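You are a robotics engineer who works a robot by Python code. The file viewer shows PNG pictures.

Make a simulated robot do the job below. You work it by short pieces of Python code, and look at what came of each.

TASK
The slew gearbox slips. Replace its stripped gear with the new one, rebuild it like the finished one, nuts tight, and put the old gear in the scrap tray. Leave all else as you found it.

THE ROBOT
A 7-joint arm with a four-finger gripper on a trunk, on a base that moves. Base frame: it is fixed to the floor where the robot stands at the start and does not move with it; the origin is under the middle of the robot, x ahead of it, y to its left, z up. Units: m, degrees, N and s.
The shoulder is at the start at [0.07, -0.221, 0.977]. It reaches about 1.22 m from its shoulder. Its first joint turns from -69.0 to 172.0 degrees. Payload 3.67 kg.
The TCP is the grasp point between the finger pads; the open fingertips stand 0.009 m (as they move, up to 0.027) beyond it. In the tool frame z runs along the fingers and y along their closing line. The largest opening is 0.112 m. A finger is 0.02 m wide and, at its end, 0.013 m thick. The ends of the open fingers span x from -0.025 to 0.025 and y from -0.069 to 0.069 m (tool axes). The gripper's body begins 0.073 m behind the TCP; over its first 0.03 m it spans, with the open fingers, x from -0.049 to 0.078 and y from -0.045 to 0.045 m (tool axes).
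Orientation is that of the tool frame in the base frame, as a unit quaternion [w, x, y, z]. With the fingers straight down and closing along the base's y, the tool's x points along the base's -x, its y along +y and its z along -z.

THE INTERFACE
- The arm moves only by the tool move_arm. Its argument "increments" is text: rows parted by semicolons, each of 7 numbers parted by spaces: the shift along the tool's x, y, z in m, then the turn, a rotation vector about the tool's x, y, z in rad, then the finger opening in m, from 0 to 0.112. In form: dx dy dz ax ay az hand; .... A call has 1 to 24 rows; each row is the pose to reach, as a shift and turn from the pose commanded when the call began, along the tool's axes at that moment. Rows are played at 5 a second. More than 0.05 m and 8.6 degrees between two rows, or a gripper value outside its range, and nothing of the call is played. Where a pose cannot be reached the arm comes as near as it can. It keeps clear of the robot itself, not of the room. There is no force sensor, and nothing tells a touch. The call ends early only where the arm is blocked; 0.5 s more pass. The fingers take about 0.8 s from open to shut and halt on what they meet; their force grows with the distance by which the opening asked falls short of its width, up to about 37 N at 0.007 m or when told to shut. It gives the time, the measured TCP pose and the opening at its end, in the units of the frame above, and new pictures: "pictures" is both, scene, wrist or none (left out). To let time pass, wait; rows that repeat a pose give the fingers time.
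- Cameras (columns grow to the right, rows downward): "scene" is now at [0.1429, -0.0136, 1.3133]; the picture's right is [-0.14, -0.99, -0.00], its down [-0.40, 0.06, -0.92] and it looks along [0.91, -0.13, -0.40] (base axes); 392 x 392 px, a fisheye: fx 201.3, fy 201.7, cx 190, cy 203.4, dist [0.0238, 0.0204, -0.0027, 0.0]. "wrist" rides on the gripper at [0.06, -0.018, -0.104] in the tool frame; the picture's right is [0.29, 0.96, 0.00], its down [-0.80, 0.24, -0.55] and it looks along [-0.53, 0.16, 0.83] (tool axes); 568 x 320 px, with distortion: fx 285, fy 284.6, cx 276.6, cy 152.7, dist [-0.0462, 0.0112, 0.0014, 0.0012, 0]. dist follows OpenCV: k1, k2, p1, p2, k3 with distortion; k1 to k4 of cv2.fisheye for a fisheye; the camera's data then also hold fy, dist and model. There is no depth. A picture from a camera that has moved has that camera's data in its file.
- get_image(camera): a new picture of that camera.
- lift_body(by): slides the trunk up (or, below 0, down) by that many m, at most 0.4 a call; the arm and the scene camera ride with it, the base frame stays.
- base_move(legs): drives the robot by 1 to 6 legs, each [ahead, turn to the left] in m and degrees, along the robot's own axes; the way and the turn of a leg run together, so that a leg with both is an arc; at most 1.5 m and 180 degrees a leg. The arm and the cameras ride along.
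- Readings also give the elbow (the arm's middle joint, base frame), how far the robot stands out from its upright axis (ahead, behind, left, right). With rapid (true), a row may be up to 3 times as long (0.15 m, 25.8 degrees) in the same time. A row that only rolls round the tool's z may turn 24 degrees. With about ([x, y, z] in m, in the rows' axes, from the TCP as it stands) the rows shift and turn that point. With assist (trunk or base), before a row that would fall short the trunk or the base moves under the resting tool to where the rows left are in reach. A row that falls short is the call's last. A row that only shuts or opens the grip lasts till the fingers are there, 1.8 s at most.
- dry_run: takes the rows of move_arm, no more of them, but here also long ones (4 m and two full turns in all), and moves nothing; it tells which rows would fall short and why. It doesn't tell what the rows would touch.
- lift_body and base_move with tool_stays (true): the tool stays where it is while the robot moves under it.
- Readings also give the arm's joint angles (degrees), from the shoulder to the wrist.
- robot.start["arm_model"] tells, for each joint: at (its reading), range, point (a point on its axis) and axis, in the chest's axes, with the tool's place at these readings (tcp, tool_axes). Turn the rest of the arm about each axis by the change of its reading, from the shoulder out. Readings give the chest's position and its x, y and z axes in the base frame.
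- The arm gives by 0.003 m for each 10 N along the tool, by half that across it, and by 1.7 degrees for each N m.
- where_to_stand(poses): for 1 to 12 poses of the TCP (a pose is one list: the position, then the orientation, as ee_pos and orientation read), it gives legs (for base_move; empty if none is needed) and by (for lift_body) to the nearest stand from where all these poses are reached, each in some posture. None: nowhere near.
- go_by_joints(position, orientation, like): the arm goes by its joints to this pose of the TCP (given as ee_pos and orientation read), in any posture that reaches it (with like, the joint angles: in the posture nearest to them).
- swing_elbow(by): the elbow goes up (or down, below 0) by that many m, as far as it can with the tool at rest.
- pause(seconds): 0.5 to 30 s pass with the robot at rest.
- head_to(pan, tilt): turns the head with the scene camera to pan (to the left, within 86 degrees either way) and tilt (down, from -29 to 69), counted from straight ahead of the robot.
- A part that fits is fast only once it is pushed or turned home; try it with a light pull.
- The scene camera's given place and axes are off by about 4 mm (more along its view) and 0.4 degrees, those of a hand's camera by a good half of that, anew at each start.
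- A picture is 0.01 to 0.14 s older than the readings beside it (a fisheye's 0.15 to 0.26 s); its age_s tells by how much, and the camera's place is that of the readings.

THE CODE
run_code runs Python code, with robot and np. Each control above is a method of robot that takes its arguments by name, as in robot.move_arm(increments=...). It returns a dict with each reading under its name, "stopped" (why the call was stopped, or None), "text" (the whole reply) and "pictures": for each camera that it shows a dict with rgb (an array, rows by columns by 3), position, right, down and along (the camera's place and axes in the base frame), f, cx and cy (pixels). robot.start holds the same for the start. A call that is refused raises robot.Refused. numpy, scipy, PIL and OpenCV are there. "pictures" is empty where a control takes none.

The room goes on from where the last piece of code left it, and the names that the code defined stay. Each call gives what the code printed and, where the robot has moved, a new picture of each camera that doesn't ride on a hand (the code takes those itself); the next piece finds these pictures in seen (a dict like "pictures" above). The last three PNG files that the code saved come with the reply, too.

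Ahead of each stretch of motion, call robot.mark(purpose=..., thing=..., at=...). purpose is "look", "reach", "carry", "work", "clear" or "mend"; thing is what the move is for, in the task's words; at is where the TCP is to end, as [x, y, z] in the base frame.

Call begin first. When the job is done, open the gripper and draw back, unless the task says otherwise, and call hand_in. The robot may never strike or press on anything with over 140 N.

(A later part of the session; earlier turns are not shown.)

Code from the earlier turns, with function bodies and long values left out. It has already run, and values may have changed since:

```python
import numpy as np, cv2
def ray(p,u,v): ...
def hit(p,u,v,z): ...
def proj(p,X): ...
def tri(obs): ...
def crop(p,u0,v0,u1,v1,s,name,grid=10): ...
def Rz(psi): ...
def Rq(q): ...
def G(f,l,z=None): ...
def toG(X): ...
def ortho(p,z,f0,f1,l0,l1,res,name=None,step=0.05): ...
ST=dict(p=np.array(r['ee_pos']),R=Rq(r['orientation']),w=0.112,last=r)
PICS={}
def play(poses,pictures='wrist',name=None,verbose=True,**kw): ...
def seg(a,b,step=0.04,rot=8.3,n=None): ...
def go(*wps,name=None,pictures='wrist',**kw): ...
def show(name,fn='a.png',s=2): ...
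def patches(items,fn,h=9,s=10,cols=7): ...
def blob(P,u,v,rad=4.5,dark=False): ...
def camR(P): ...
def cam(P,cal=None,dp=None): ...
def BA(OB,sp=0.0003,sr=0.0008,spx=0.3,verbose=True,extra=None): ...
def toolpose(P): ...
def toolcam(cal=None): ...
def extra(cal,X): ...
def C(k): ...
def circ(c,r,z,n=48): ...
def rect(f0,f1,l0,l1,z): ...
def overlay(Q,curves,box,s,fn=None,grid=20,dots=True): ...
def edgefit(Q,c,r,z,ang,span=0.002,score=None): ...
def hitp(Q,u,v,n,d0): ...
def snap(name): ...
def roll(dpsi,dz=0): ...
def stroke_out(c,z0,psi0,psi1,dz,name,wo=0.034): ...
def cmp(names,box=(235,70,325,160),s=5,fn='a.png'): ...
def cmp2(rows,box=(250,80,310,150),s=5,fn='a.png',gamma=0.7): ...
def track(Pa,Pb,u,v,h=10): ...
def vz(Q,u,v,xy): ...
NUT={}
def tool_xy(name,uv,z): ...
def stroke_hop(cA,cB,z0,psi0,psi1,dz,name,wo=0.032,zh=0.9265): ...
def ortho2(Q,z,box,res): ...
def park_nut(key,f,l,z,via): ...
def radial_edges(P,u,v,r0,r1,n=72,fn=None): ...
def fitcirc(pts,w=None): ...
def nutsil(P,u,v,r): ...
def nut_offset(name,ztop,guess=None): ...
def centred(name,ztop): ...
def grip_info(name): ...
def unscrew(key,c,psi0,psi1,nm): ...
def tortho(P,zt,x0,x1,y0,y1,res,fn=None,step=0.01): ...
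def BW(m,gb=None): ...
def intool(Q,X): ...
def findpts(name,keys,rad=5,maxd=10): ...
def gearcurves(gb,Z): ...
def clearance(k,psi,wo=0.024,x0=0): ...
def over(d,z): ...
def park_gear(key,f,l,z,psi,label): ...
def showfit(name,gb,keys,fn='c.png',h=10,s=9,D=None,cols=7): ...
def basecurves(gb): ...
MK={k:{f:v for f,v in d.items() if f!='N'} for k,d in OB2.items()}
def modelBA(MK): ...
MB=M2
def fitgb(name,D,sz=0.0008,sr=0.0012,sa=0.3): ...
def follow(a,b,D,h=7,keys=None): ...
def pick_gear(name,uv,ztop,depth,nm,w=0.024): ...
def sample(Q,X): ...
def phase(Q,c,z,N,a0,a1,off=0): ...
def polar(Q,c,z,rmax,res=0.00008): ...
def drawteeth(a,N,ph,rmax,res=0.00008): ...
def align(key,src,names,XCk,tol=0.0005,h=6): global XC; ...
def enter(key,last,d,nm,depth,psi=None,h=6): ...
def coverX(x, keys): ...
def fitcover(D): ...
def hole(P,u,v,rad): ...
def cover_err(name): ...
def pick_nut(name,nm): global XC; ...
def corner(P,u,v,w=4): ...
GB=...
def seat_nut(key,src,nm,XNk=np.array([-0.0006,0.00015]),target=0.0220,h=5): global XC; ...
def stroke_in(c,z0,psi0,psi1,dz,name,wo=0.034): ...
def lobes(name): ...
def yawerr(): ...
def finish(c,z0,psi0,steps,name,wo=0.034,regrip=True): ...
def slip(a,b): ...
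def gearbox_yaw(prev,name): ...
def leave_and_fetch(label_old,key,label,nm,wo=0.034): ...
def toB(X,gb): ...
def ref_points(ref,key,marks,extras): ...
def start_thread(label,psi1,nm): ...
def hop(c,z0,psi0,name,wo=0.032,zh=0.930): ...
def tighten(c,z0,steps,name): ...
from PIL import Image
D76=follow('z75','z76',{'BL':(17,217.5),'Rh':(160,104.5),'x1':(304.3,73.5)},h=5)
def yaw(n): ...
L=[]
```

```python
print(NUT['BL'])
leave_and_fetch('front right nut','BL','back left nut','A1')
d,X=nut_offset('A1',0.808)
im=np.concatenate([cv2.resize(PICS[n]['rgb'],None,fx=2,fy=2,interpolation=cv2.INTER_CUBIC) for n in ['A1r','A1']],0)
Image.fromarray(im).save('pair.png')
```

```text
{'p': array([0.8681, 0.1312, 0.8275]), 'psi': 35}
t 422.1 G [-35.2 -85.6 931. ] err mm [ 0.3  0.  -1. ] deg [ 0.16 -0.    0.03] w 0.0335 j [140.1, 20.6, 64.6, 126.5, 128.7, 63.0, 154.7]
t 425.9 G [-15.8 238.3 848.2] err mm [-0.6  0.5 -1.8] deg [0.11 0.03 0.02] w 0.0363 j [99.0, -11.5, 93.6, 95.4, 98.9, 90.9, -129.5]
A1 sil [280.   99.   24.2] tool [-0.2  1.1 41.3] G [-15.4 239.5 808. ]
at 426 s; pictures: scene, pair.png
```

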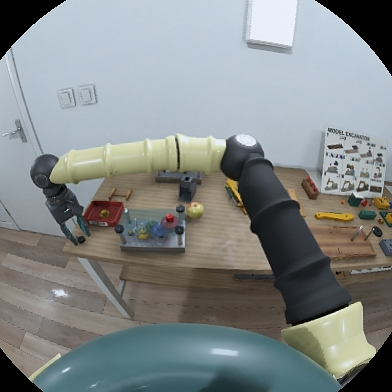

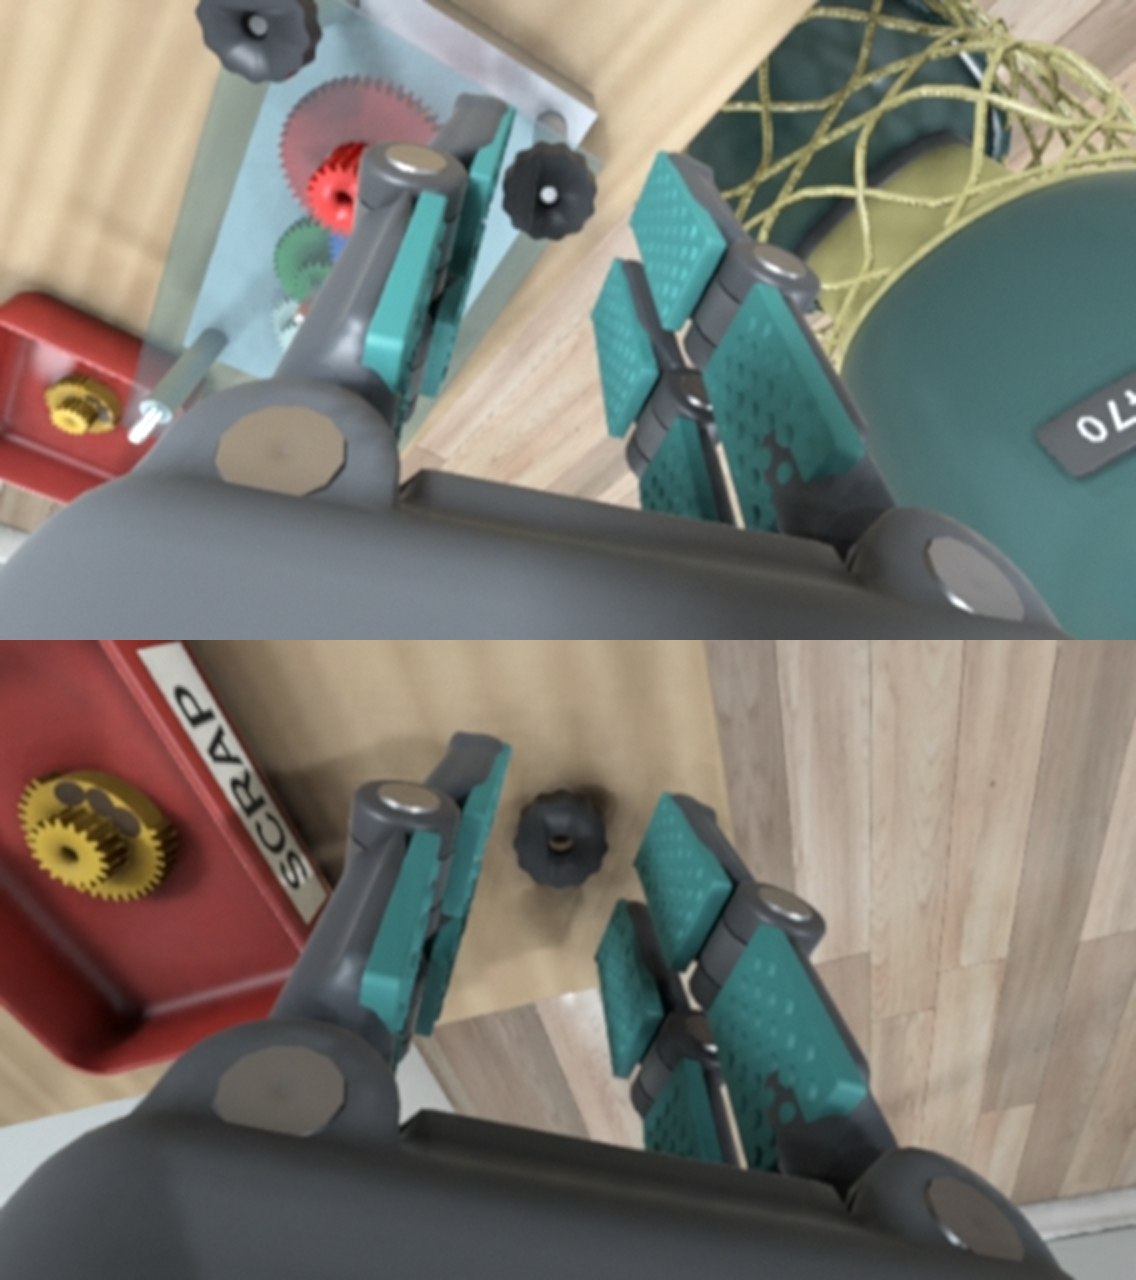

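```python
GBold=np.array(GB).copy()
gb,Q=fitgb('A1r',{'BR':(129,12.3),'FR':(274.3,97),'BL':(68,217.5),'Rh':(171,98.5)},sa=10)
showfit('A1r',gb,['BR','FR','BL','Rh'],cols=4)
show('d4b','a.png',2)
```

```text
A1r gb [ 7.82 -3.04  0.23] dz 0.75 tilt [ 0.09 -0.06] {'BR': [0.2, -0.0], 'FR': [-0.4, -0.4], 'BL': [-0.3, 0.4], 'Rh': [0.4, 0.1]}
at 426 s; pictures: c.png, a.png
```

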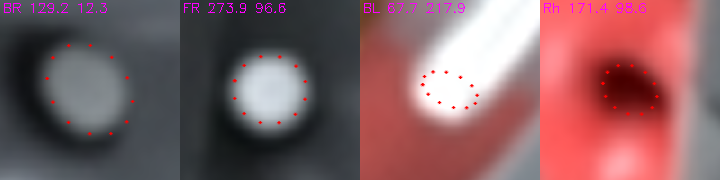

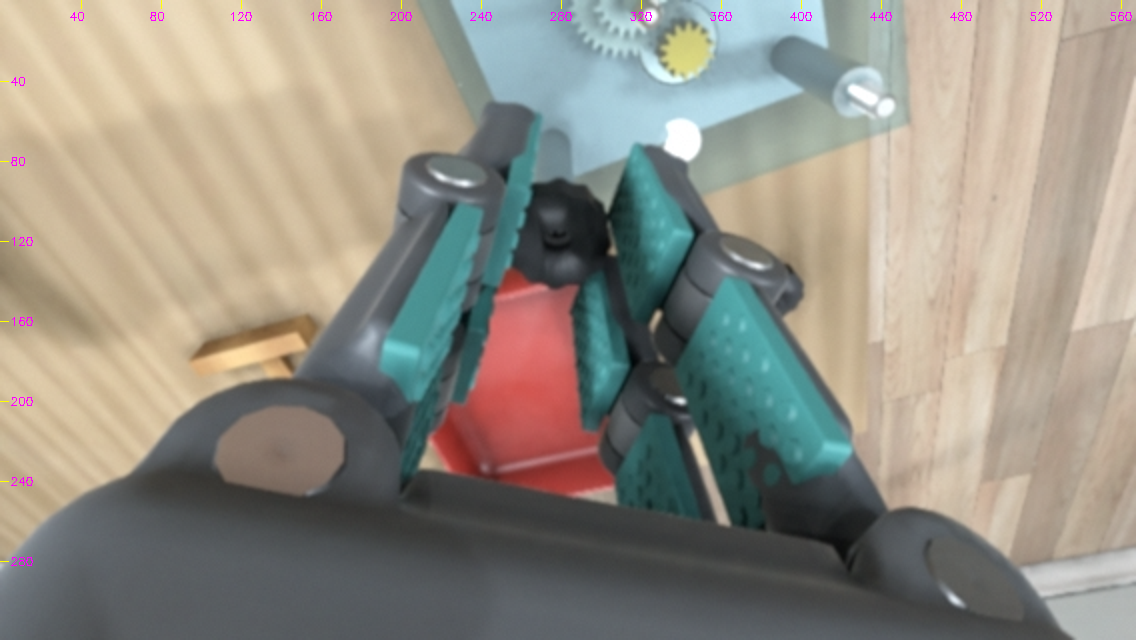

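```python
GB=np.array([0.0072,-0.003,0.3])
pick_nut('A1','A2')
pt=BW(MB['BL']).copy();pt[2]=0.9265
pt=pt-Rz(35)@np.array([-0.0006,0.0,0])
robot.mark(purpose='carry',thing='back left nut',at=list(pt))
p0=ST['p'].copy()
def mixp(a,z): 
    q=p0+a*(pt-p0);q[2]=z;return q
go(dict(p=mixp(0,p0[2]+0.02),n=1),dict(p=mixp(0.03,p0[2]+0.065),n=1),dict(p=mixp(0.2,0.927),n=1),dict(p=mixp(0.42,0.938),n=1),dict(p=mixp(0.9,0.938),n=2),dict(p=pt,n=2),name='A3')
print(grip_info('A3'),grip_info('d4b'))
im=np.concatenate([cv2.resize(PICS[n]['rgb'],None,fx=2,fy=2,interpolation=cv2.INTER_CUBIC) for n in ['d4b','A3']],0)
Image.fromarray(im).save('pair.png')
```

```text
A1 sil [280.   99.   24.2] tool [-0.2  1.1 41.3] G [-15.4 239.5 808. ]
t 427.3 G [-16.3 239.  827.9] err mm [-0.2  0.8  0. ] deg [0.22 0.07 0.02] w 0.0231 j [97.9, -11.6, 92.1, 95.9, 97.8, 89.7, -129.2]
[280.7 122.2  23.6]
t 429.3 G [ 46.2  78.4 927. ] err mm [-0.4 -0.3  0.5] deg [0.22 0.07 0.02] w 0.0226 j [100.6, 6.1, 99.3, 104.6, 103.0, 97.2, -136.7]
[278.1 117.4  27. ] [277.9 116.5  27. ]
at 429 s; pictures: scene, pair.png
```

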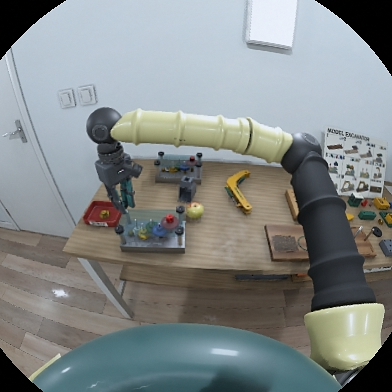

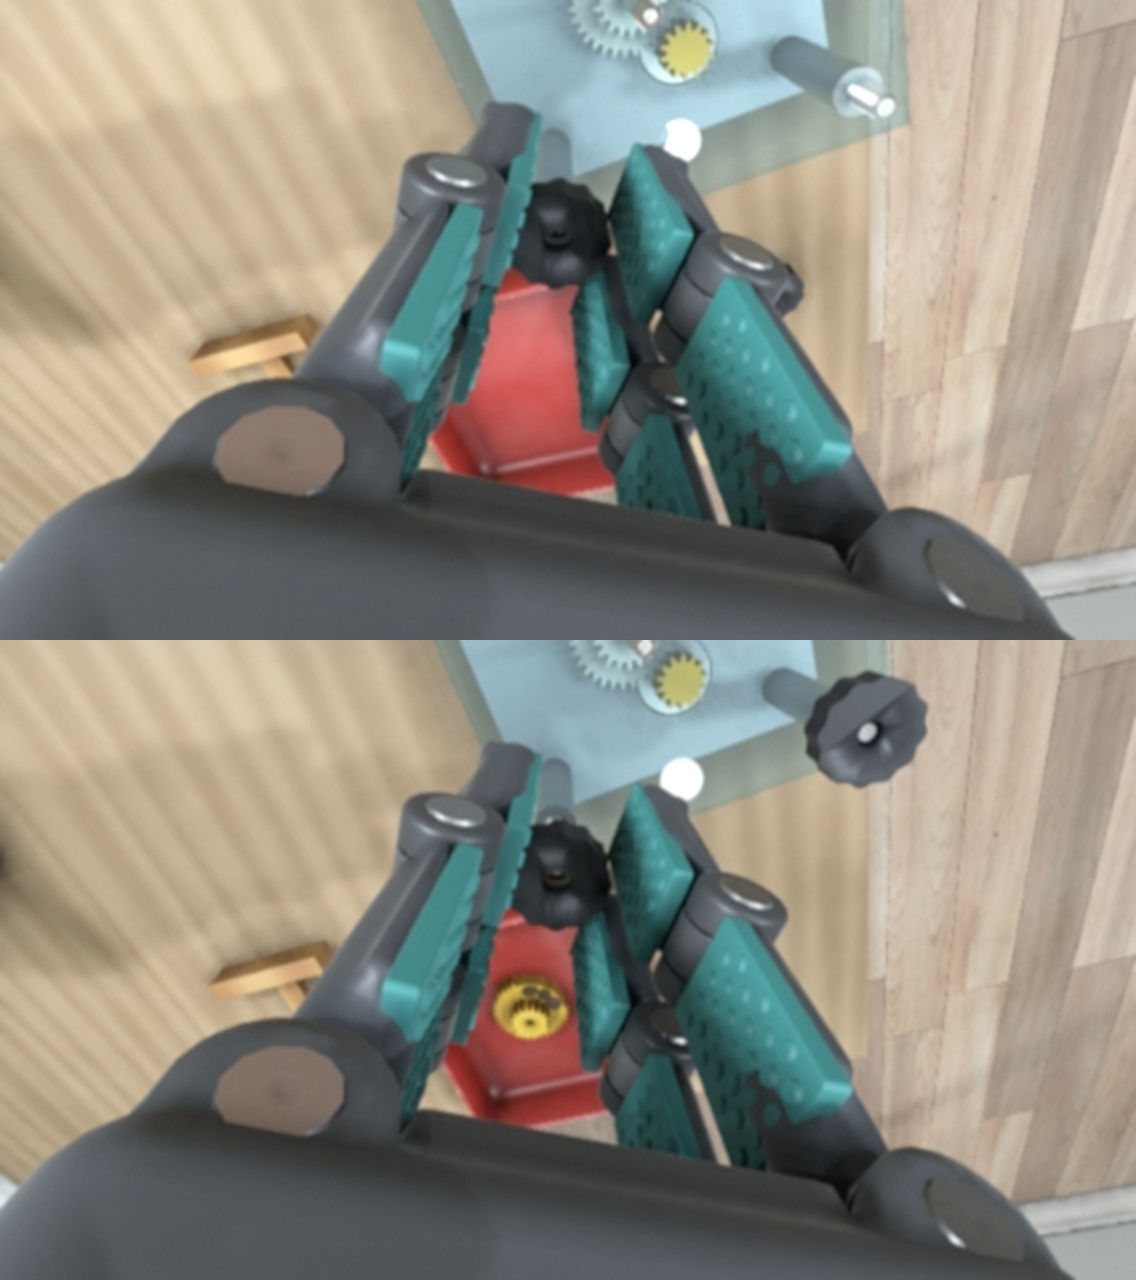

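```python
cmp2([['d4b','A3']],box=(265,0,365,100),s=6,fn='a.png',gamma=1.0)
cmp2([['d4b','A3']],box=(375,5,465,75),s=6,fn='b.png',gamma=1.0)
print(blob(PICS['d4b'],442.5,53),blob(PICS['d4b'],325.5,7.5),blob(PICS['A3'],433.5,46.5),blob(PICS['A3'],322.5,3.5))
def ycen(n,u,v):
    a=PICS[n]['rgb'].astype(float);y=(a[...,0]+a[...,1])/2-a[...,2]
    vv,uu=np.mgrid[0:320,0:568];w=np.clip((y-10)/40,0,1)*(np.hypot(uu-u,vv-v)<18)
    return (w*uu).sum()/w.sum(),(w*vv).sum()/w.sum(),w.sum()
print(ycen('d4b',342,24),ycen('A3',340,20))
```

```text
(np.float64(442.478529539774), np.float64(53.210882155691074)) (np.float64(324.9200918971604), np.float64(7.535961338391836)) (np.float64(432.7765855228287), np.float64(45.809403151418714)) (np.float64(322.3340013232926), np.float64(1.9019826257917587))
(np.float64(342.60691848697525), np.float64(24.88263281024104), np.float64(475.5375)) (np.float64(340.1782241790497), np.float64(20.274139301657186), np.float64(408.825))
at 429 s; pictures: a.png, b.png
```

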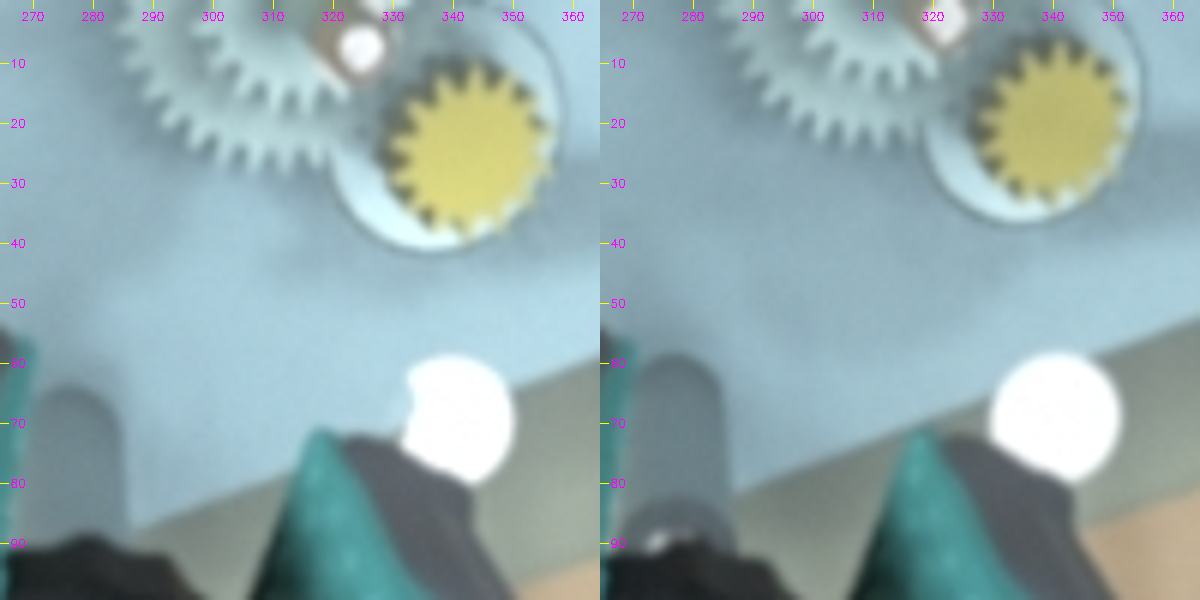

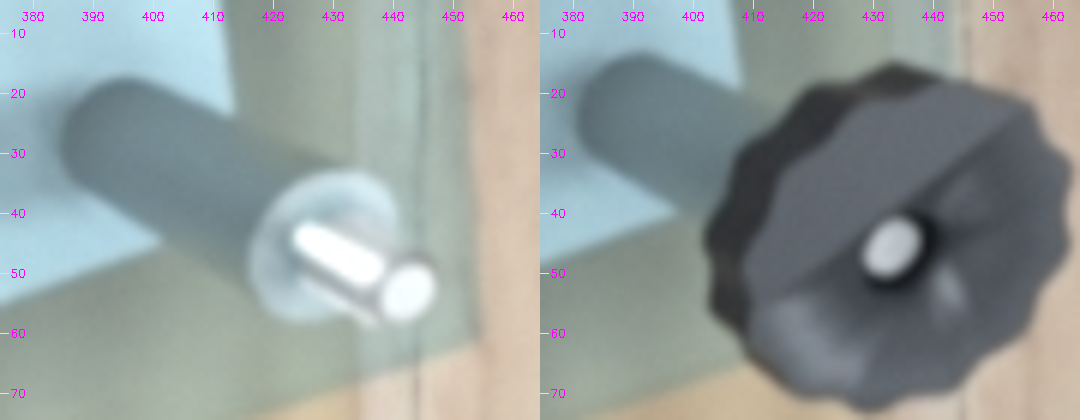

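```python
GBn=GB.copy()
GB=np.array([0.003,-0.002,0.3])
d=ref_points('d4b','BL',{'FL':(442.5,53.2),'W':(324.9,7.5)},{'x1':(276,66,0.826),'x2':(326,34,0.828),'x3':(388,24,0.826),'x4':(342.6,24.9,0.834)})
GB=GBn
D=follow('d4b','A3',{k:MK['d4b'][k] for k in ['x1','x2','x3']},h=7);print(D)
D.update({'FL':(433.3,45.8),'x4':(340.2,20.3)})
gb,Q=fitgb('A3',D);print(intool(Q,BW(MB['BL'],gb))[0]*1000)
gb,Q=fitgb('A3',dict(D,W=(322.3,2.5)));print(intool(Q,BW(MB['BL'],gb))[0]*1000)
showfit('A3',gb,['BL','FL','W'],cols=3,h=14)
```

```text
d4b gb [ 3.67 -2.47  0.48] dz -0.05 tilt [0. 0.] {'FL': [0.0, -0.2], 'W': [0.3, 0.3], 'nut': [-0.4, -0.1]}
d4b gb [ 3.66 -2.57  0.41] dz -0.20 tilt [-0.02 -0.02] {'FL': [0.0, -0.1], 'W': [0.2, 0.2], 'x1': [-0.2, -0.1], 'x2': [-0.1, -0.0], 'x3': [-0.0, 0.0], 'x4': [-0.1, -0.0]}
ref axis [-0.7153 -0.4172 26.2899]
{'x1': (np.float64(276.56918610928693), np.float64(60.66986245808026)), 'x2': (np.float64(324.4026959260001), np.float64(29.182354975470375)), 'x3': (np.float64(383.94242030465085), np.float64(19.549977926245447))}
A3 gb [ 7.18 -3.48  0.4 ] dz -0.72 tilt [ 0.02 -0.02] {'x1': [-0.0, -0.3], 'x2': [0.0, 0.2], 'x3': [-0.1, 0.2], 'FL': [0.0, -0.3], 'x4': [0.0, 0.2]}
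[ 0.1391 -0.3368 36.679 ]
A3 gb [ 7.22 -3.6   0.38] dz -0.87 tilt [-0.   -0.03] {'x1': [-0.1, -0.4], 'x2': [-0.0, 0.1], 'x3': [-0.1, 0.2], 'FL': [0.0, -0.4], 'x4': [-0.0, 0.1], 'W': [0.1, 0.2]}
[ 0.2017 -0.4611 36.5336]
at 429 s; pictures: c.png
```

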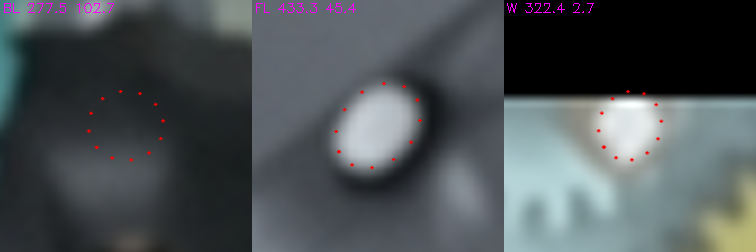

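```python
MK['A3']=D
robot.mark(purpose='carry',thing='back left nut',at=[*ST['p'][:2],0.912])
d=seat_nut('BL','A3','A4',XNk=np.array([-0.0007,-0.0002]),target=0.0220,h=7)
print(ST['p'],toolpose(PICS['A4b'])[0])
cmp2([['d4b','A3','A4b']],box=(240,35,320,150),s=5,fn='a.png',gamma=0.6)
```

```text
A3 gb [ 7.18 -3.48  0.4 ] dz -0.72 tilt [ 0.02 -0.02] {'x1': [-0.0, -0.3], 'x2': [0.0, 0.2], 'x3': [-0.1, 0.2], 'FL': [0.0, -0.3], 'x4': [0.0, 0.2]}
t 429.9 G [ 47.1  77.5 922.5] err mm [ 0.8 -0.9 -0.8] deg [0.22 0.07 0.02] w 0.0226 j [100.5, 6.2, 99.1, 104.7, 102.8, 97.1, -136.6]
A4a gb [ 8.74 -4.55  0.44] dz 0.00 tilt [ 0.02 -0.02] {'x1': [-0.1, -0.2], 'x2': [-0.0, 0.0], 'x3': [0.0, 0.3], 'FL': [0.1, -0.2], 'x4': [0.0, 0.2]}
A4a [-0.1595 -0.0113 33.5789]
t 430.9 G [ 46.7  78.4 912.4] err mm [1.1 0.1 0.7] deg [0.22 0.07 0.02] w 0.0226 j [99.9, 6.3, 98.4, 105.1, 102.1, 96.4, -136.5]
A4b gb [ 8.17 -3.15  0.45] dz 0.32 tilt [ 0.01 -0.01] {'x1': [-0.2, -0.2], 'x2': [0.1, 0.0], 'x3': [0.1, 0.1], 'FL': [0.0, -0.2], 'x4': [-0.1, 0.4]}
A4b [-0.7377  0.3401 23.3529] [277.9 117.3  27. ]
[ 0.88   -0.0396  0.9117] [ 0.8817 -0.0396  0.913 ]
at 431 s; pictures: scene, a.png
```

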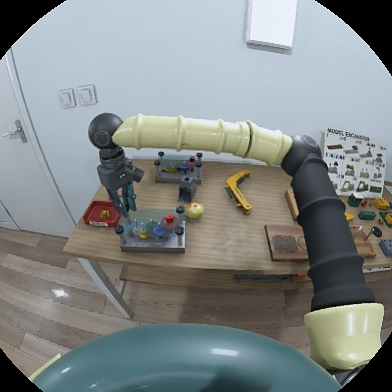

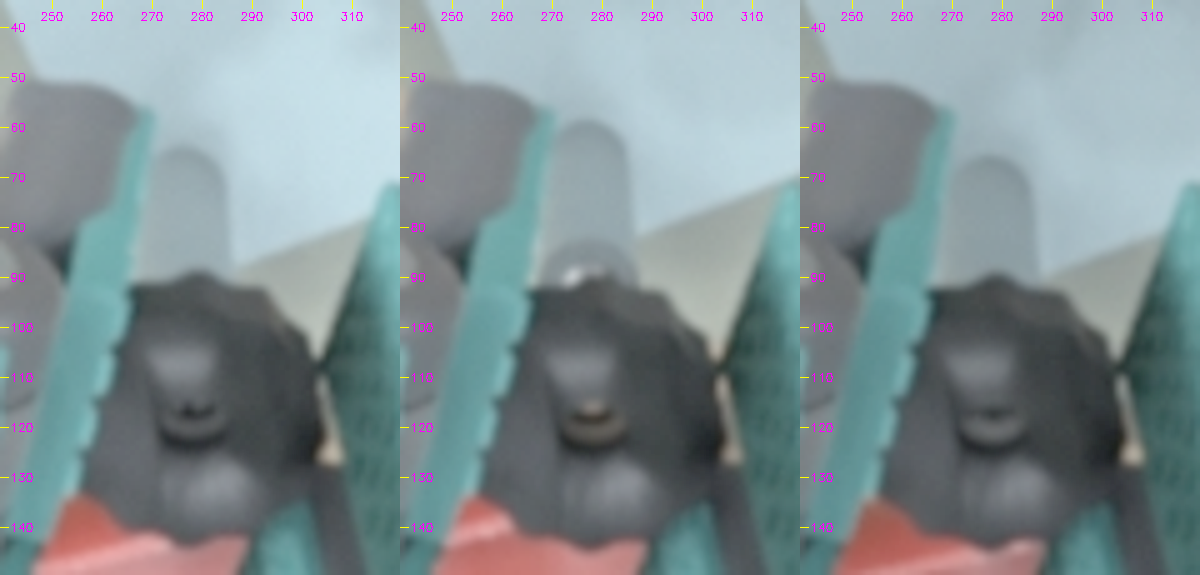

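```python
c,za,zb=start_thread('back left nut',ST['psi']-300,'A5')
print(c,za,zb,toolpose(PICS['A5a'])[0])
cmp2([['A4b','A5a','A5b']],box=(240,60,320,160),s=5,fn='a.png',gamma=0.7)
```

```text
t 433.9 G [ 47.2  78.4 913.5] err mm [1.5 0.  3.6] deg [ 0.08 -0.08 -0.06] w 0.0226 j [133.1, 2.0, 66.8, 105.2, 130.9, 64.0, 147.4]
t 434.4 G [ 47.1  78.3 913.5] err mm [ 1.4  0.  -2.9] deg [ 0.08 -0.08 -0.06] w 0.0226 j [133.3, 2.0, 66.8, 105.3, 130.9, 64.0, 147.6]
before pull 913.6 after 913.6 [278.2 117.4  27. ] [278.2 117.4  27. ]
[ 0.88   -0.0396] 0.9135822364290808 0.9136479456463558 [ 0.8813 -0.0391  0.9136]
at 434 s; pictures: scene, a.png
```

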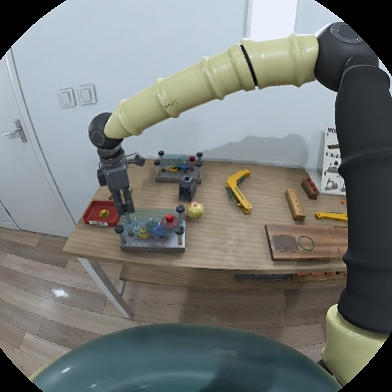

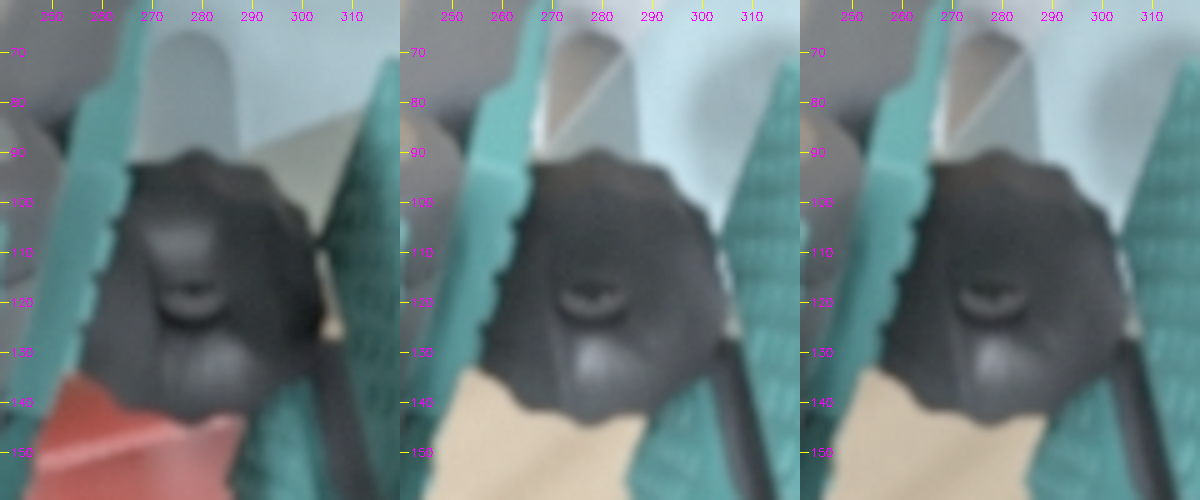

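```python
show('A5b','b.png',2)
cmp2([['t4b','t5','w4b','w5a'],['z4b','z5a','A4b','A5a'],['d4a','d3a','d2a','d4b']],box=(262,102,296,134),s=9,fn='a.png',gamma=0.5)
```

```text
at 434 s; pictures: b.png, a.png
```

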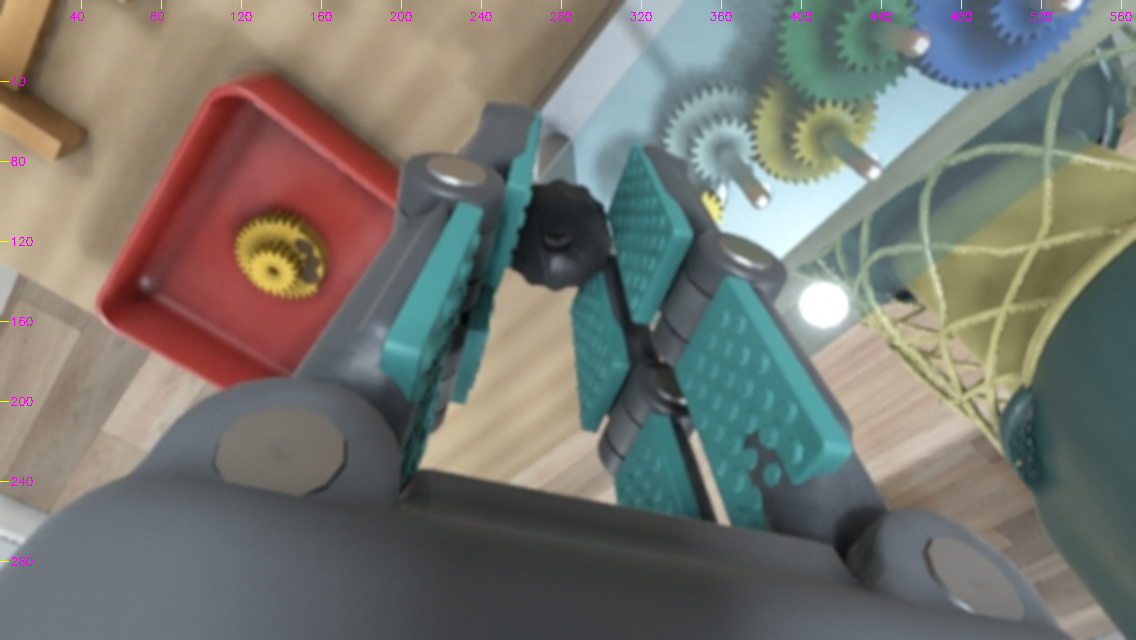

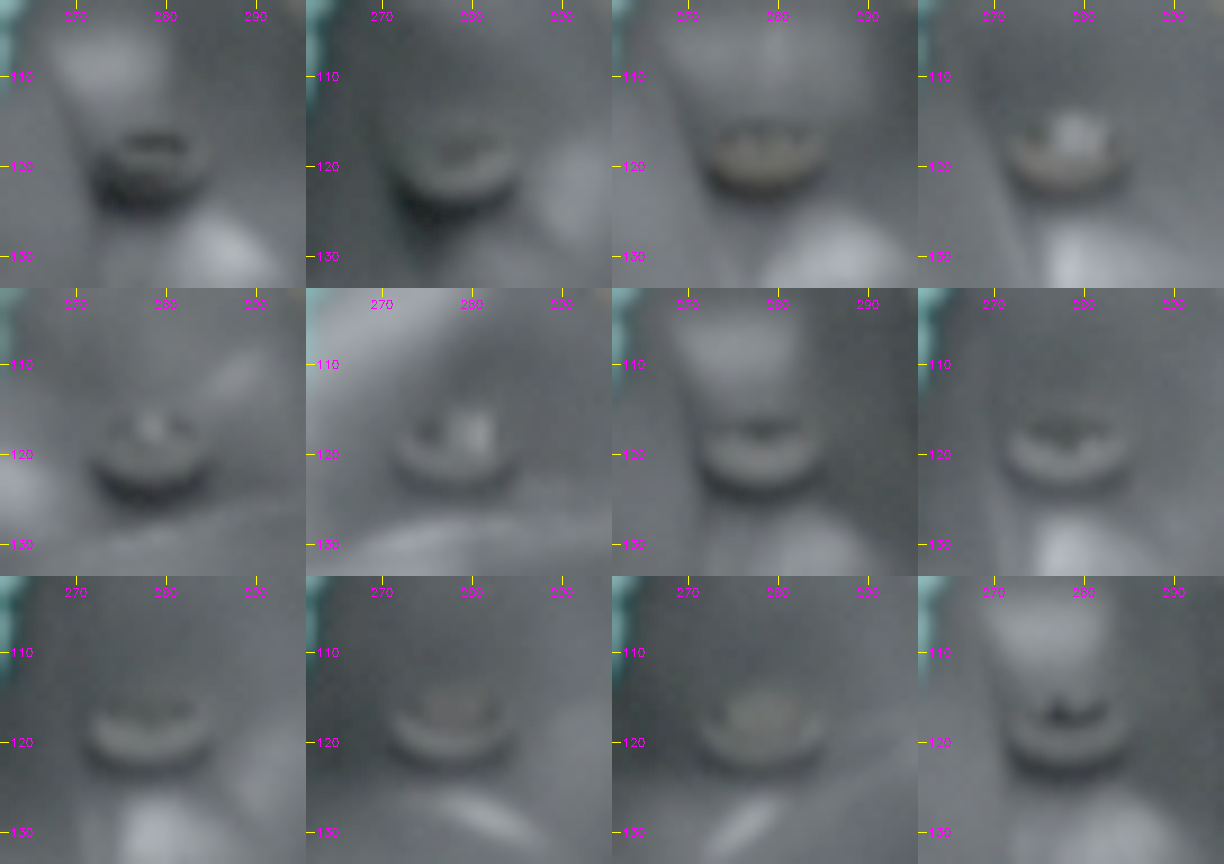

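```python
Dm={k:blob(PICS['A5b'],*uv) for k,uv in {'W':(380.5,100.3),'Y':(436.5,86.5),'Gn':(460.5,22.5),'B':(535,2)}.items() if k!='B'}
print(Dm)
GBs=GB.copy()
for n in ['A5a','A5b']:
    Dn={k:blob(PICS[n],*uv) for k,uv in Dm.items()}
    gb,Q=fitgb(n,Dn,sz=0.002);print(n,intool(Q,BW(MB['BL'],gb))[0]*1000)
for n in ['d4a','d3a','d2a','d1a','d0a']:
    try:
        GB=np.array([0.003,-0.002,0.3])
        Q=cam(PICS[n]);Dn={k:blob(PICS[n],*proj(Q,BW(MB[k],GB))[0]) for k in Dm}
        gb,Q=fitgb(n,Dn,sz=0.002);print(n,intool(Q,BW(MB['BL'],gb))[0]*1000,grip_info(n),toolpose(PICS[n])[0][2])
    finally: GB=GBs
```

```text
{'W': (np.float64(381.2008661116486), np.float64(101.07859066841911)), 'Y': (np.float64(436.71939028792144), np.float64(85.98783377857141)), 'Gn': (np.float64(460.39463688820666), np.float64(22.26837045508579))}
A5a gb [ 6.47 -2.67  0.06] dz -1.07 tilt [ 0.01 -0.  ] {'W': [0.0, 0.0], 'Y': [0.2, 0.0], 'Gn': [-0.2, -0.0]}
A5a [-0.6764  0.1271 22.5098]
A5b gb [ 6.74 -2.78  0.31] dz -1.25 tilt [0. 0.] {'W': [-0.1, -0.2], 'Y': [0.3, 0.2], 'Gn': [-0.2, 0.0]}
A5b [-0.7128  0.141  22.402 ]
d4a gb [ 3.71 -2.44  0.58] dz -0.73 tilt [-0.    0.01] {'W': [-0.2, -0.5], 'Y': [0.4, 0.4], 'Gn': [-0.1, 0.1]}
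d4a [-1.0453  0.0788 22.577 ] [278.2 116.5  26.9] 0.9133043339828725
d3a gb [ 3.66 -1.6   0.32] dz -0.58 tilt [-0. -0.] {'W': [-0.1, 0.0], 'Y': [0.0, -0.2], 'Gn': [0.0, 0.1]}
d3a [-0.8045  0.146  23.7142] [278.  115.9  26.7] 0.9142950042018892
d2a gb [ 3.06 -2.64  0.24] dz -0.04 tilt [0. 0.] {'W': [-0.1, -0.0], 'Y': [0.2, 0.0], 'Gn': [-0.1, 0.0]}
d2a [-0.5874  0.1856 21.7201] [278.3 116.5  26.9] 0.9117561199890698
d1a gb [ 2.68 -2.14  0.28] dz 0.09 tilt [0. 0.] {'W': [-0.1, -0.1], 'Y': [0.1, 0.1], 'Gn': [-0.1, 0.0]}
d1a [-0.6723  0.0048 21.3343] [278.3 116.6  26.8] 0.9112424538591977
d0a gb [ 3.07 -1.74  0.28] dz -0.38 tilt [0. 0.] {'W': [-0.0, -0.1], 'Y': [0.2, 0.2], 'Gn': [-0.1, -0.0]}
d0a [-0.5122  0.123  19.9369] [277.9 116.7  27.1] 0.9103133243550863
at 434 s; pictures: none, as the robot has not moved
```

```python
c=np.array([0.8812,-0.0390])
robot.mark(purpose='work',thing='back left nut',at=[*c,0.9096])
for i,(z0,ps) in enumerate([(0.9120,50),(0.9113,50),(0.9106,35)]):
    stroke_in(c,z0,ps,-265,0.001,'A6%d'%i)
    print(yawerr())
cmp2([['A60a','A61a','A62a'],['A60b','A61b','A62b']],box=(240,70,320,150),s=5,fn='a.png',gamma=0.7)
```

```text
t 438.8 G [ 47.9  78.9 912.8] err mm [ 1.2 -0.3  0.8] deg [ 0.2  -0.16 -0.1 ] w 0.0237 j [98.4, 6.1, 99.7, 105.2, 100.8, 97.8, -151.2]
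t 442.1 G [ 46.7  79.  911. ] err mm [0.  0.1 0. ] deg [ 0.15  0.17 -0.38] w 0.0237 j [131.6, 2.4, 68.0, 105.0, 129.4, 65.2, 148.9]
    [278.1 115.8  27.2] [279.1 116.2  27. ] slip -0.3
-0.37991505179546137
t 446.2 G [ 48.6  78.  909.9] err mm [ 1.6 -1.4 -1.4] deg [ 0.16  0.2  -0.1 ] w 0.0227 j [98.4, 6.1, 99.8, 105.1, 101.1, 97.9, -151.1]
t 449.7 G [ 46.3  79.3 909.8] err mm [-0.3  0.5 -0.5] deg [ 0.08  0.08 -0.38] w 0.0227 j [130.9, 2.6, 68.6, 105.1, 128.4, 65.7, 149.6]
    [277.8 117.7  27.4] [278.2 118.   27.2] slip -1.5
-0.379915431745011
t 453.6 G [ 46.9  79.7 909.6] err mm [ 0.4  0.8 -1. ] deg [0.18 0.18 0.02] w 0.0227 j [99.0, 6.2, 99.1, 105.1, 101.5, 97.1, -136.4]
t 456.7 G [ 47.   79.  910.3] err mm [0.3 0.  0.7] deg [ 0.16  0.01 -0.38] w 0.0227 j [130.0, 2.9, 69.3, 105.2, 127.5, 66.3, 150.2]
    [278.2 117.4  27.2] [278.4 117.5  27.1] slip 0.5
-0.37991530509500626
at 457 s; pictures: scene, a.png
```

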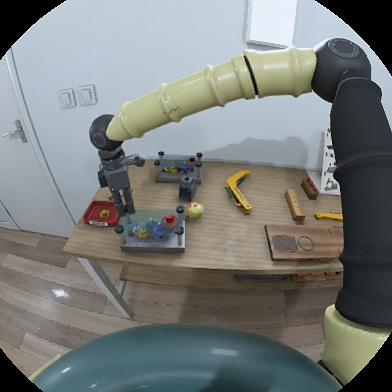

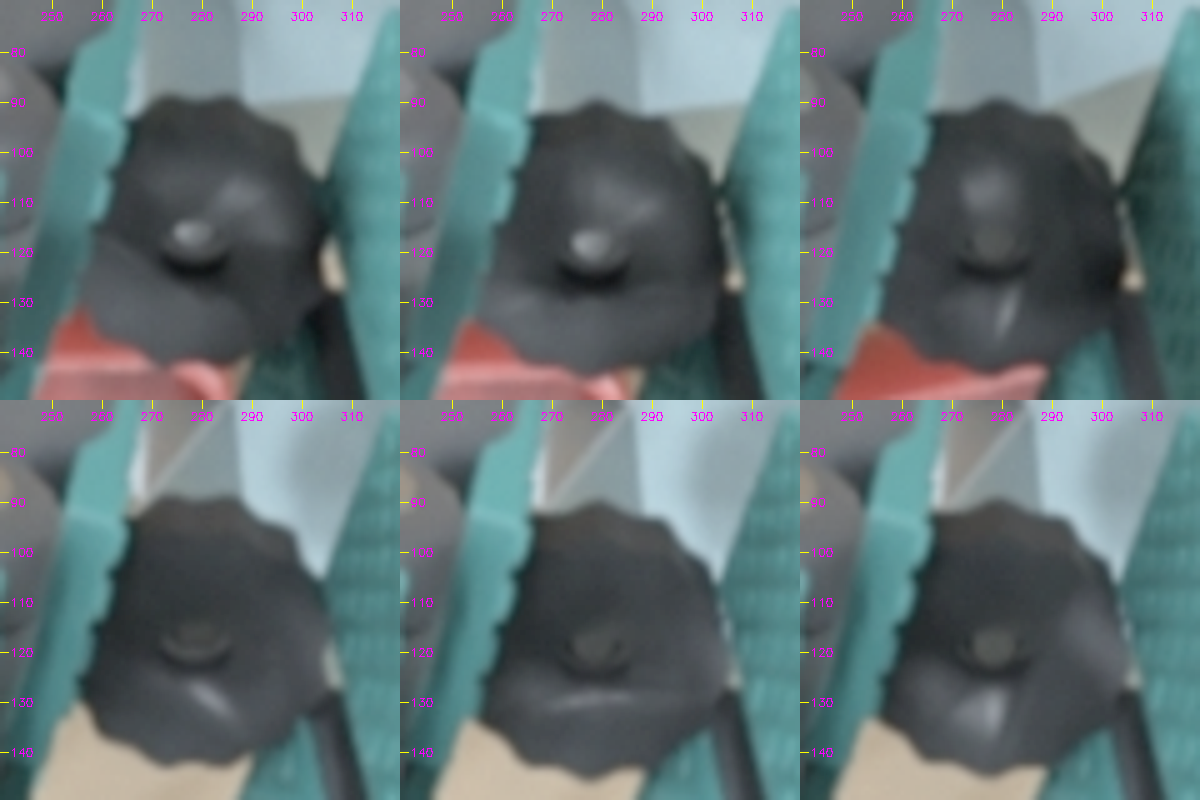

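```python
n0=int(np.ceil(abs(35-ST['psi'])/23.8))
go(dict(w=0.034,n=1),dict(p=[*c,0.9101],psi=35,n=n0),dict(w=0.012,n=1),name='A70')
print(grip_info('A70'))
nm=tighten(c,0.9101,[251,22],'A7')
cmp2([['A70','A71',nm]],box=(240,70,320,150),s=5,fn='a.png',gamma=0.7)
for n in ['A71',nm]:
    Q=cam(PICS[n]);Dn={k:blob(PICS[n],*proj(Q,BW(MB[k],GB))[0]) for k in ['W','Y','Gn','B'] if 4<proj(Q,BW(MB[k],GB))[0][1]<300 and proj(Q,BW(MB[k],GB))[0][0]<563}
    print(Dn)
    if len(Dn)>1: fitgb(n,Dn,sa=10)
show(nm,'b.png',2)
```

```text
t 460.4 G [ 47.2  79.4 910.2] err mm [0.6 0.4 0.1] deg [0.07 0.14 0.28] w 0.0232 j [98.7, 6.0, 99.3, 105.0, 101.2, 97.6, -136.6]
[278.2 117.   27.3]
t 463.0 G [ 47.   79.2 910.1] err mm [0.4 0.2 0.5] deg [ 0.22 -0.07  0.98] w 0.0227 j [121.8, 5.3, 77.1, 105.2, 119.3, 74.0, 105.3]
   turned 251 slip -2.3 yaw lag 0.98
{'W': (np.float64(341.0365832733893), np.float64(168.78186999376874)), 'Y': (np.float64(376.8843844833), np.float64(189.79708137859797)), 'Gn': (np.float64(424.7075585675025), np.float64(166.04478405743382)), 'B': (np.float64(458.8763022680515), np.float64(189.01854224398198))}
A71 gb [ 9.48 -0.58 -0.48] dz -3.18 tilt [ 0.02 -0.02] {'W': [0.5, 0.4], 'Y': [-0.2, -0.3], 'Gn': [-0.2, -0.3], 'B': [-0.0, 0.1]}
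{'W': (np.float64(341.0365832733893), np.float64(168.78186999376874)), 'Y': (np.float64(376.8843844833), np.float64(189.79708137859797)), 'Gn': (np.float64(424.7075585675025), np.float64(166.04478405743382)), 'B': (np.float64(458.8763022680515), np.float64(189.01854224398198))}
A71 gb [ 9.48 -0.58 -0.48] dz -3.18 tilt [ 0.02 -0.02] {'W': [0.5, 0.4], 'Y': [-0.2, -0.3], 'Gn': [-0.2, -0.3], 'B': [-0.0, 0.1]}
at 463 s; pictures: scene, a.png, b.png
```

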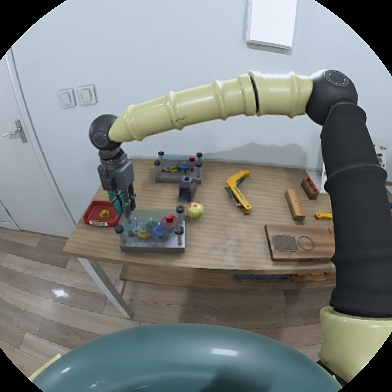

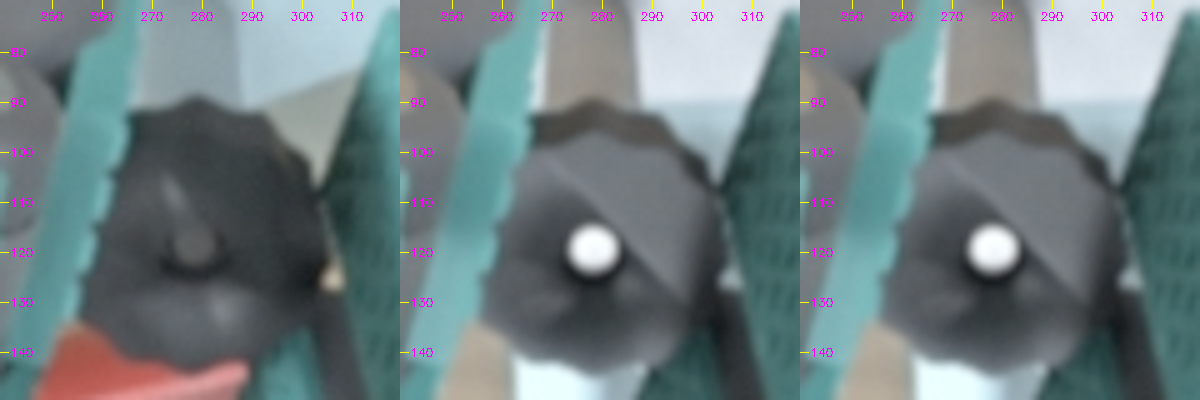

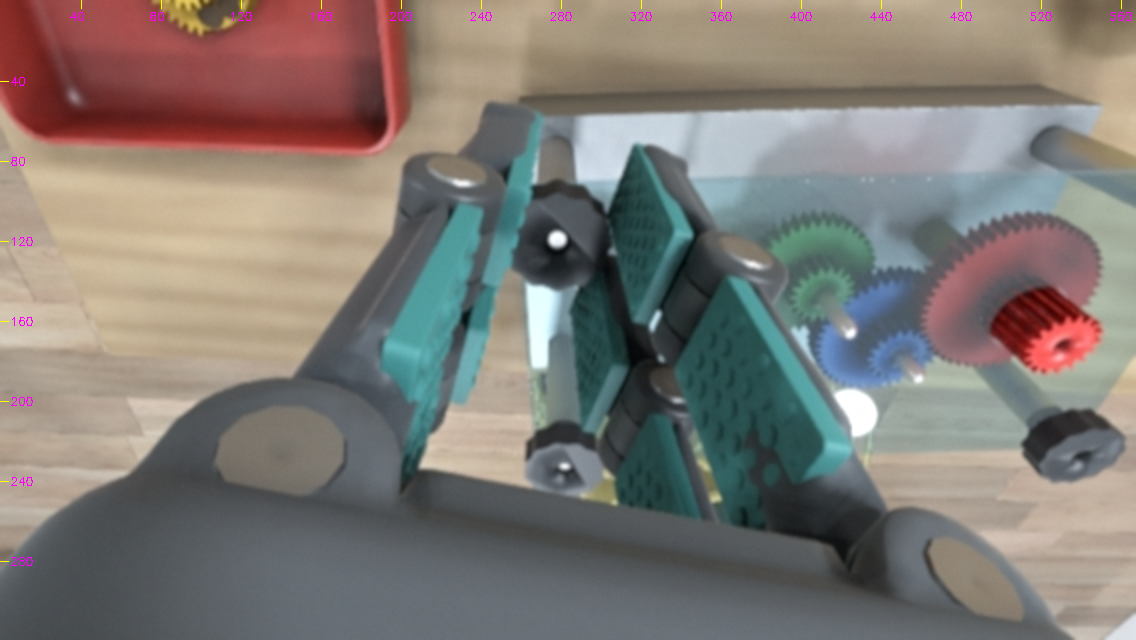

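```python
go(dict(psi=ST['psi']-23,n=1),name='A72');print(yawerr(),slip('A71','A72'))
def gbfit(n,keys):
    Q=cam(PICS[n]);Dn={k:blob(PICS[n],*proj(Q,BW(MB[k],GB))[0],dark=(k=='Rh')) for k in keys}
    print(Dn);return fitgb(n,Dn,sa=10)
gbfit('A71',['Gn','B','FL','Rh']);gbfit('A72',['Gn','B','Rh'])
cmp2([['A71','A72']],box=(240,70,320,150),s=5,fn='a.png',gamma=0.7)
show('A72','b.png',2)
```

```text
t 463.6 G [ 47.   79.2 910.1] err mm [0.4 0.2 0.5] deg [-0.04  0.16  1.26] w 0.0234 j [125.2, 4.4, 73.8, 105.1, 122.6, 70.9, 125.8]
1.257963359756011 -3.5
{'Gn': (np.float64(424.7075585675025), np.float64(166.04478405743382)), 'B': (np.float64(458.8763022680515), np.float64(189.01854224398198)), 'FL': (np.float64(281.8852321252061), np.float64(232.5289246539999)), 'Rh': (np.float64(531.2705437606882), np.float64(171.968989729291))}
A71 gb [ 7.28 -2.29  0.39] dz -1.13 tilt [ 0.01 -0.01] {'Gn': [0.1, 0.6], 'B': [0.3, 0.1], 'FL': [-0.1, -0.2], 'Rh': [-0.3, -0.4]}
{'Gn': (np.float64(456.09281557244094), np.float64(111.54810275993385)), 'B': (np.float64(509.48968281154583), np.float64(122.03278091463132)), 'Rh': (np.float64(592.4372500274472), np.float64(68.17539580633715))}
A72 gb [ 6.41 -2.19  2.26] dz -1.09 tilt [-0.01 -0.01] {'Gn': [-0.5, 0.0], 'B': [0.9, -1.9], 'Rh': [-0.1, 0.6]}
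at 464 s; pictures: scene, a.png, b.png
```

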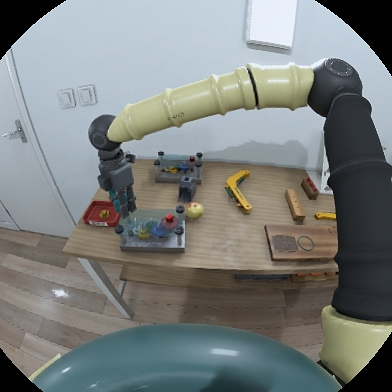

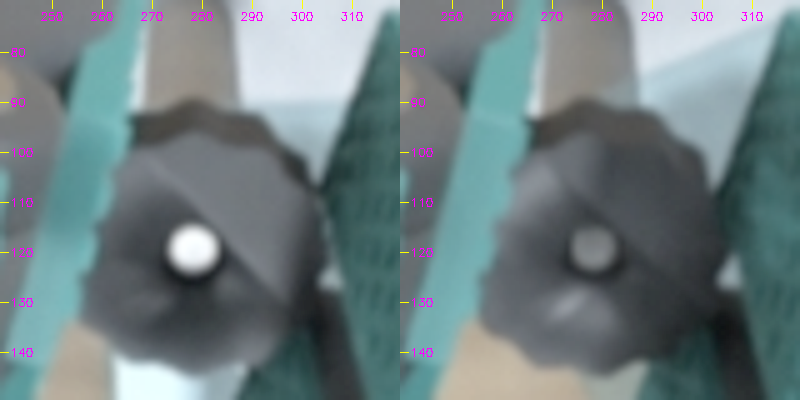

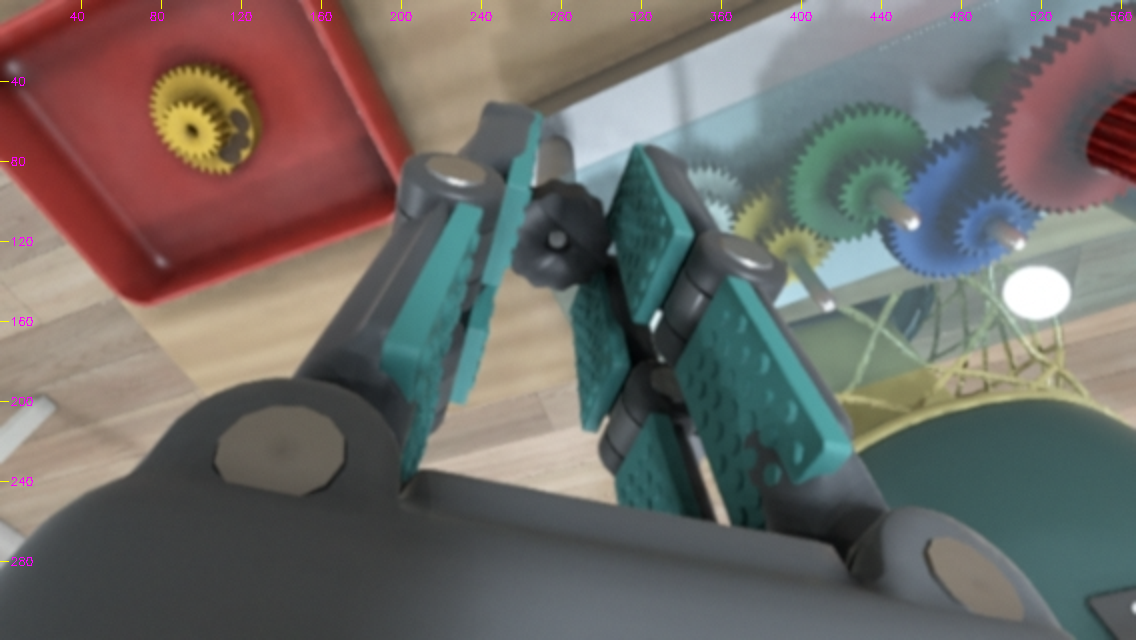

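```python
go(dict(psi=ST['psi']-13,n=1),name='A73');print(yawerr(),slip('A72','A73'),slip('A71','A73'))
gbfit('A72',['Y','Gn','B']);gbfit('A73',['Y','Gn','B'])
cmp2([['A71','A72','A73']],box=(240,70,320,150),s=5,fn='a.png',gamma=0.7)
```

```text
t 464.2 G [ 47.1  79.1 910. ] err mm [0.5 0.1 0.4] deg [-0.21  0.29  1.7 ] w 0.0234 j [127.2, 3.8, 71.9, 105.0, 124.7, 69.1, 137.0]
1.6969150601753142 -1.7 -5.2
{'Y': (np.float64(413.95204404827973), np.float64(152.49198261780205)), 'Gn': (np.float64(456.09281557244094), np.float64(111.54810275993385)), 'B': (np.float64(509.48968281154583), np.float64(122.03278091463132))}
A72 gb [ 6.11 -2.43 -0.16] dz -0.63 tilt [ 0.02 -0.01] {'Y': [0.2, 0.2], 'Gn': [0.1, -0.2], 'B': [-0.2, 0.0]}
{'Y': (np.float64(428.9346138044236), np.float64(125.64084767814913)), 'Gn': (np.float64(465.0550466798736), np.float64(73.79899984166519)), 'B': (np.float64(529.7577247981167), np.float64(72.64799050148592))}
A73 gb [ 6.6  -2.46 -0.17] dz -0.51 tilt [ 0.01 -0.01] {'Y': [0.1, 0.1], 'Gn': [0.0, -0.1], 'B': [-0.1, 0.1]}
at 464 s; pictures: scene, a.png
```

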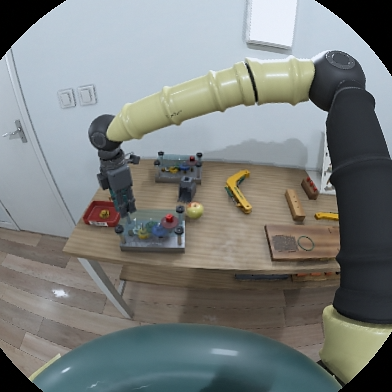

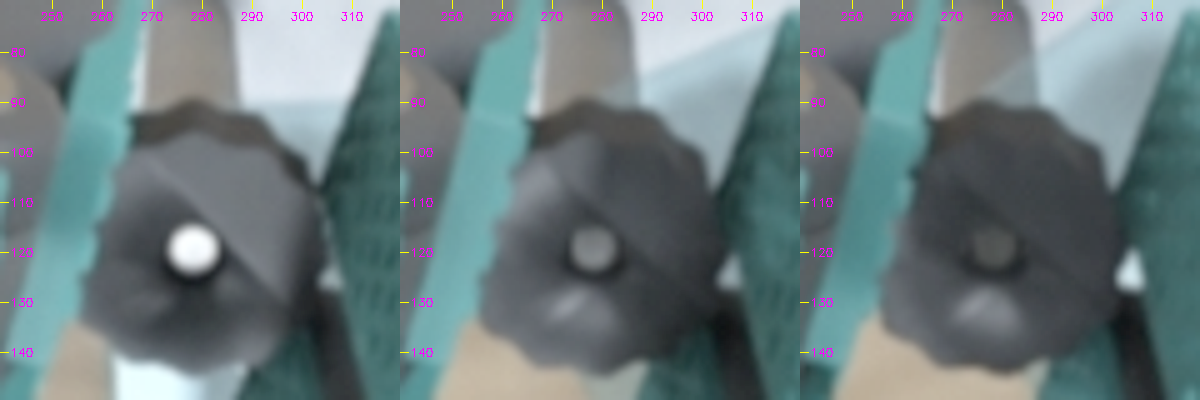

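```python
pe=G(-0.07,0.03,1.03)
robot.mark(purpose='clear',thing='back left nut',at=list(pe))
p0=ST['p'].copy()
go(dict(w=0.034,n=1),dict(p=[*p0[:2],0.935],n=2),dict(p=[*(p0+0.2*(pe-p0))[:2],0.97],w=0.06,psi=ST['psi']+8,n=1),dict(p=pe,w=0.10,psi=ST['psi']+37,n=4),name='fin')
show('fin','a.png',2)
sc=robot.get_image(camera='scene')
S=sc['pictures']['scene'] if 'pictures' in sc else sc
S0=robot.start['pictures']['scene']
print(S['position'],S0['position'],S['along'],S0['along'])
a=crop(S0,60,130,392,280,3,'t.jpg',0);b=crop(S,60,130,392,280,3,'t.jpg',0)
Image.fromarray(np.vstack([a,b])).save('b.png')
```

```text
t 466.5 G [ -69.3   30.9 1031.3] err mm [0.9 0.6 1.3] deg [ 0.47 -0.03  0.2 ] w 0.1005 j [130.4, 12.9, 87.8, 115.5, 129.1, 80.0, 111.4]
[ 0.4278 -0.101   1.2846] [ 0.1429 -0.0136  1.3133] [ 0.7114 -0.2151 -0.6691] [ 0.907  -0.1312 -0.4002]
at 466 s; pictures: scene, a.png, b.png
```

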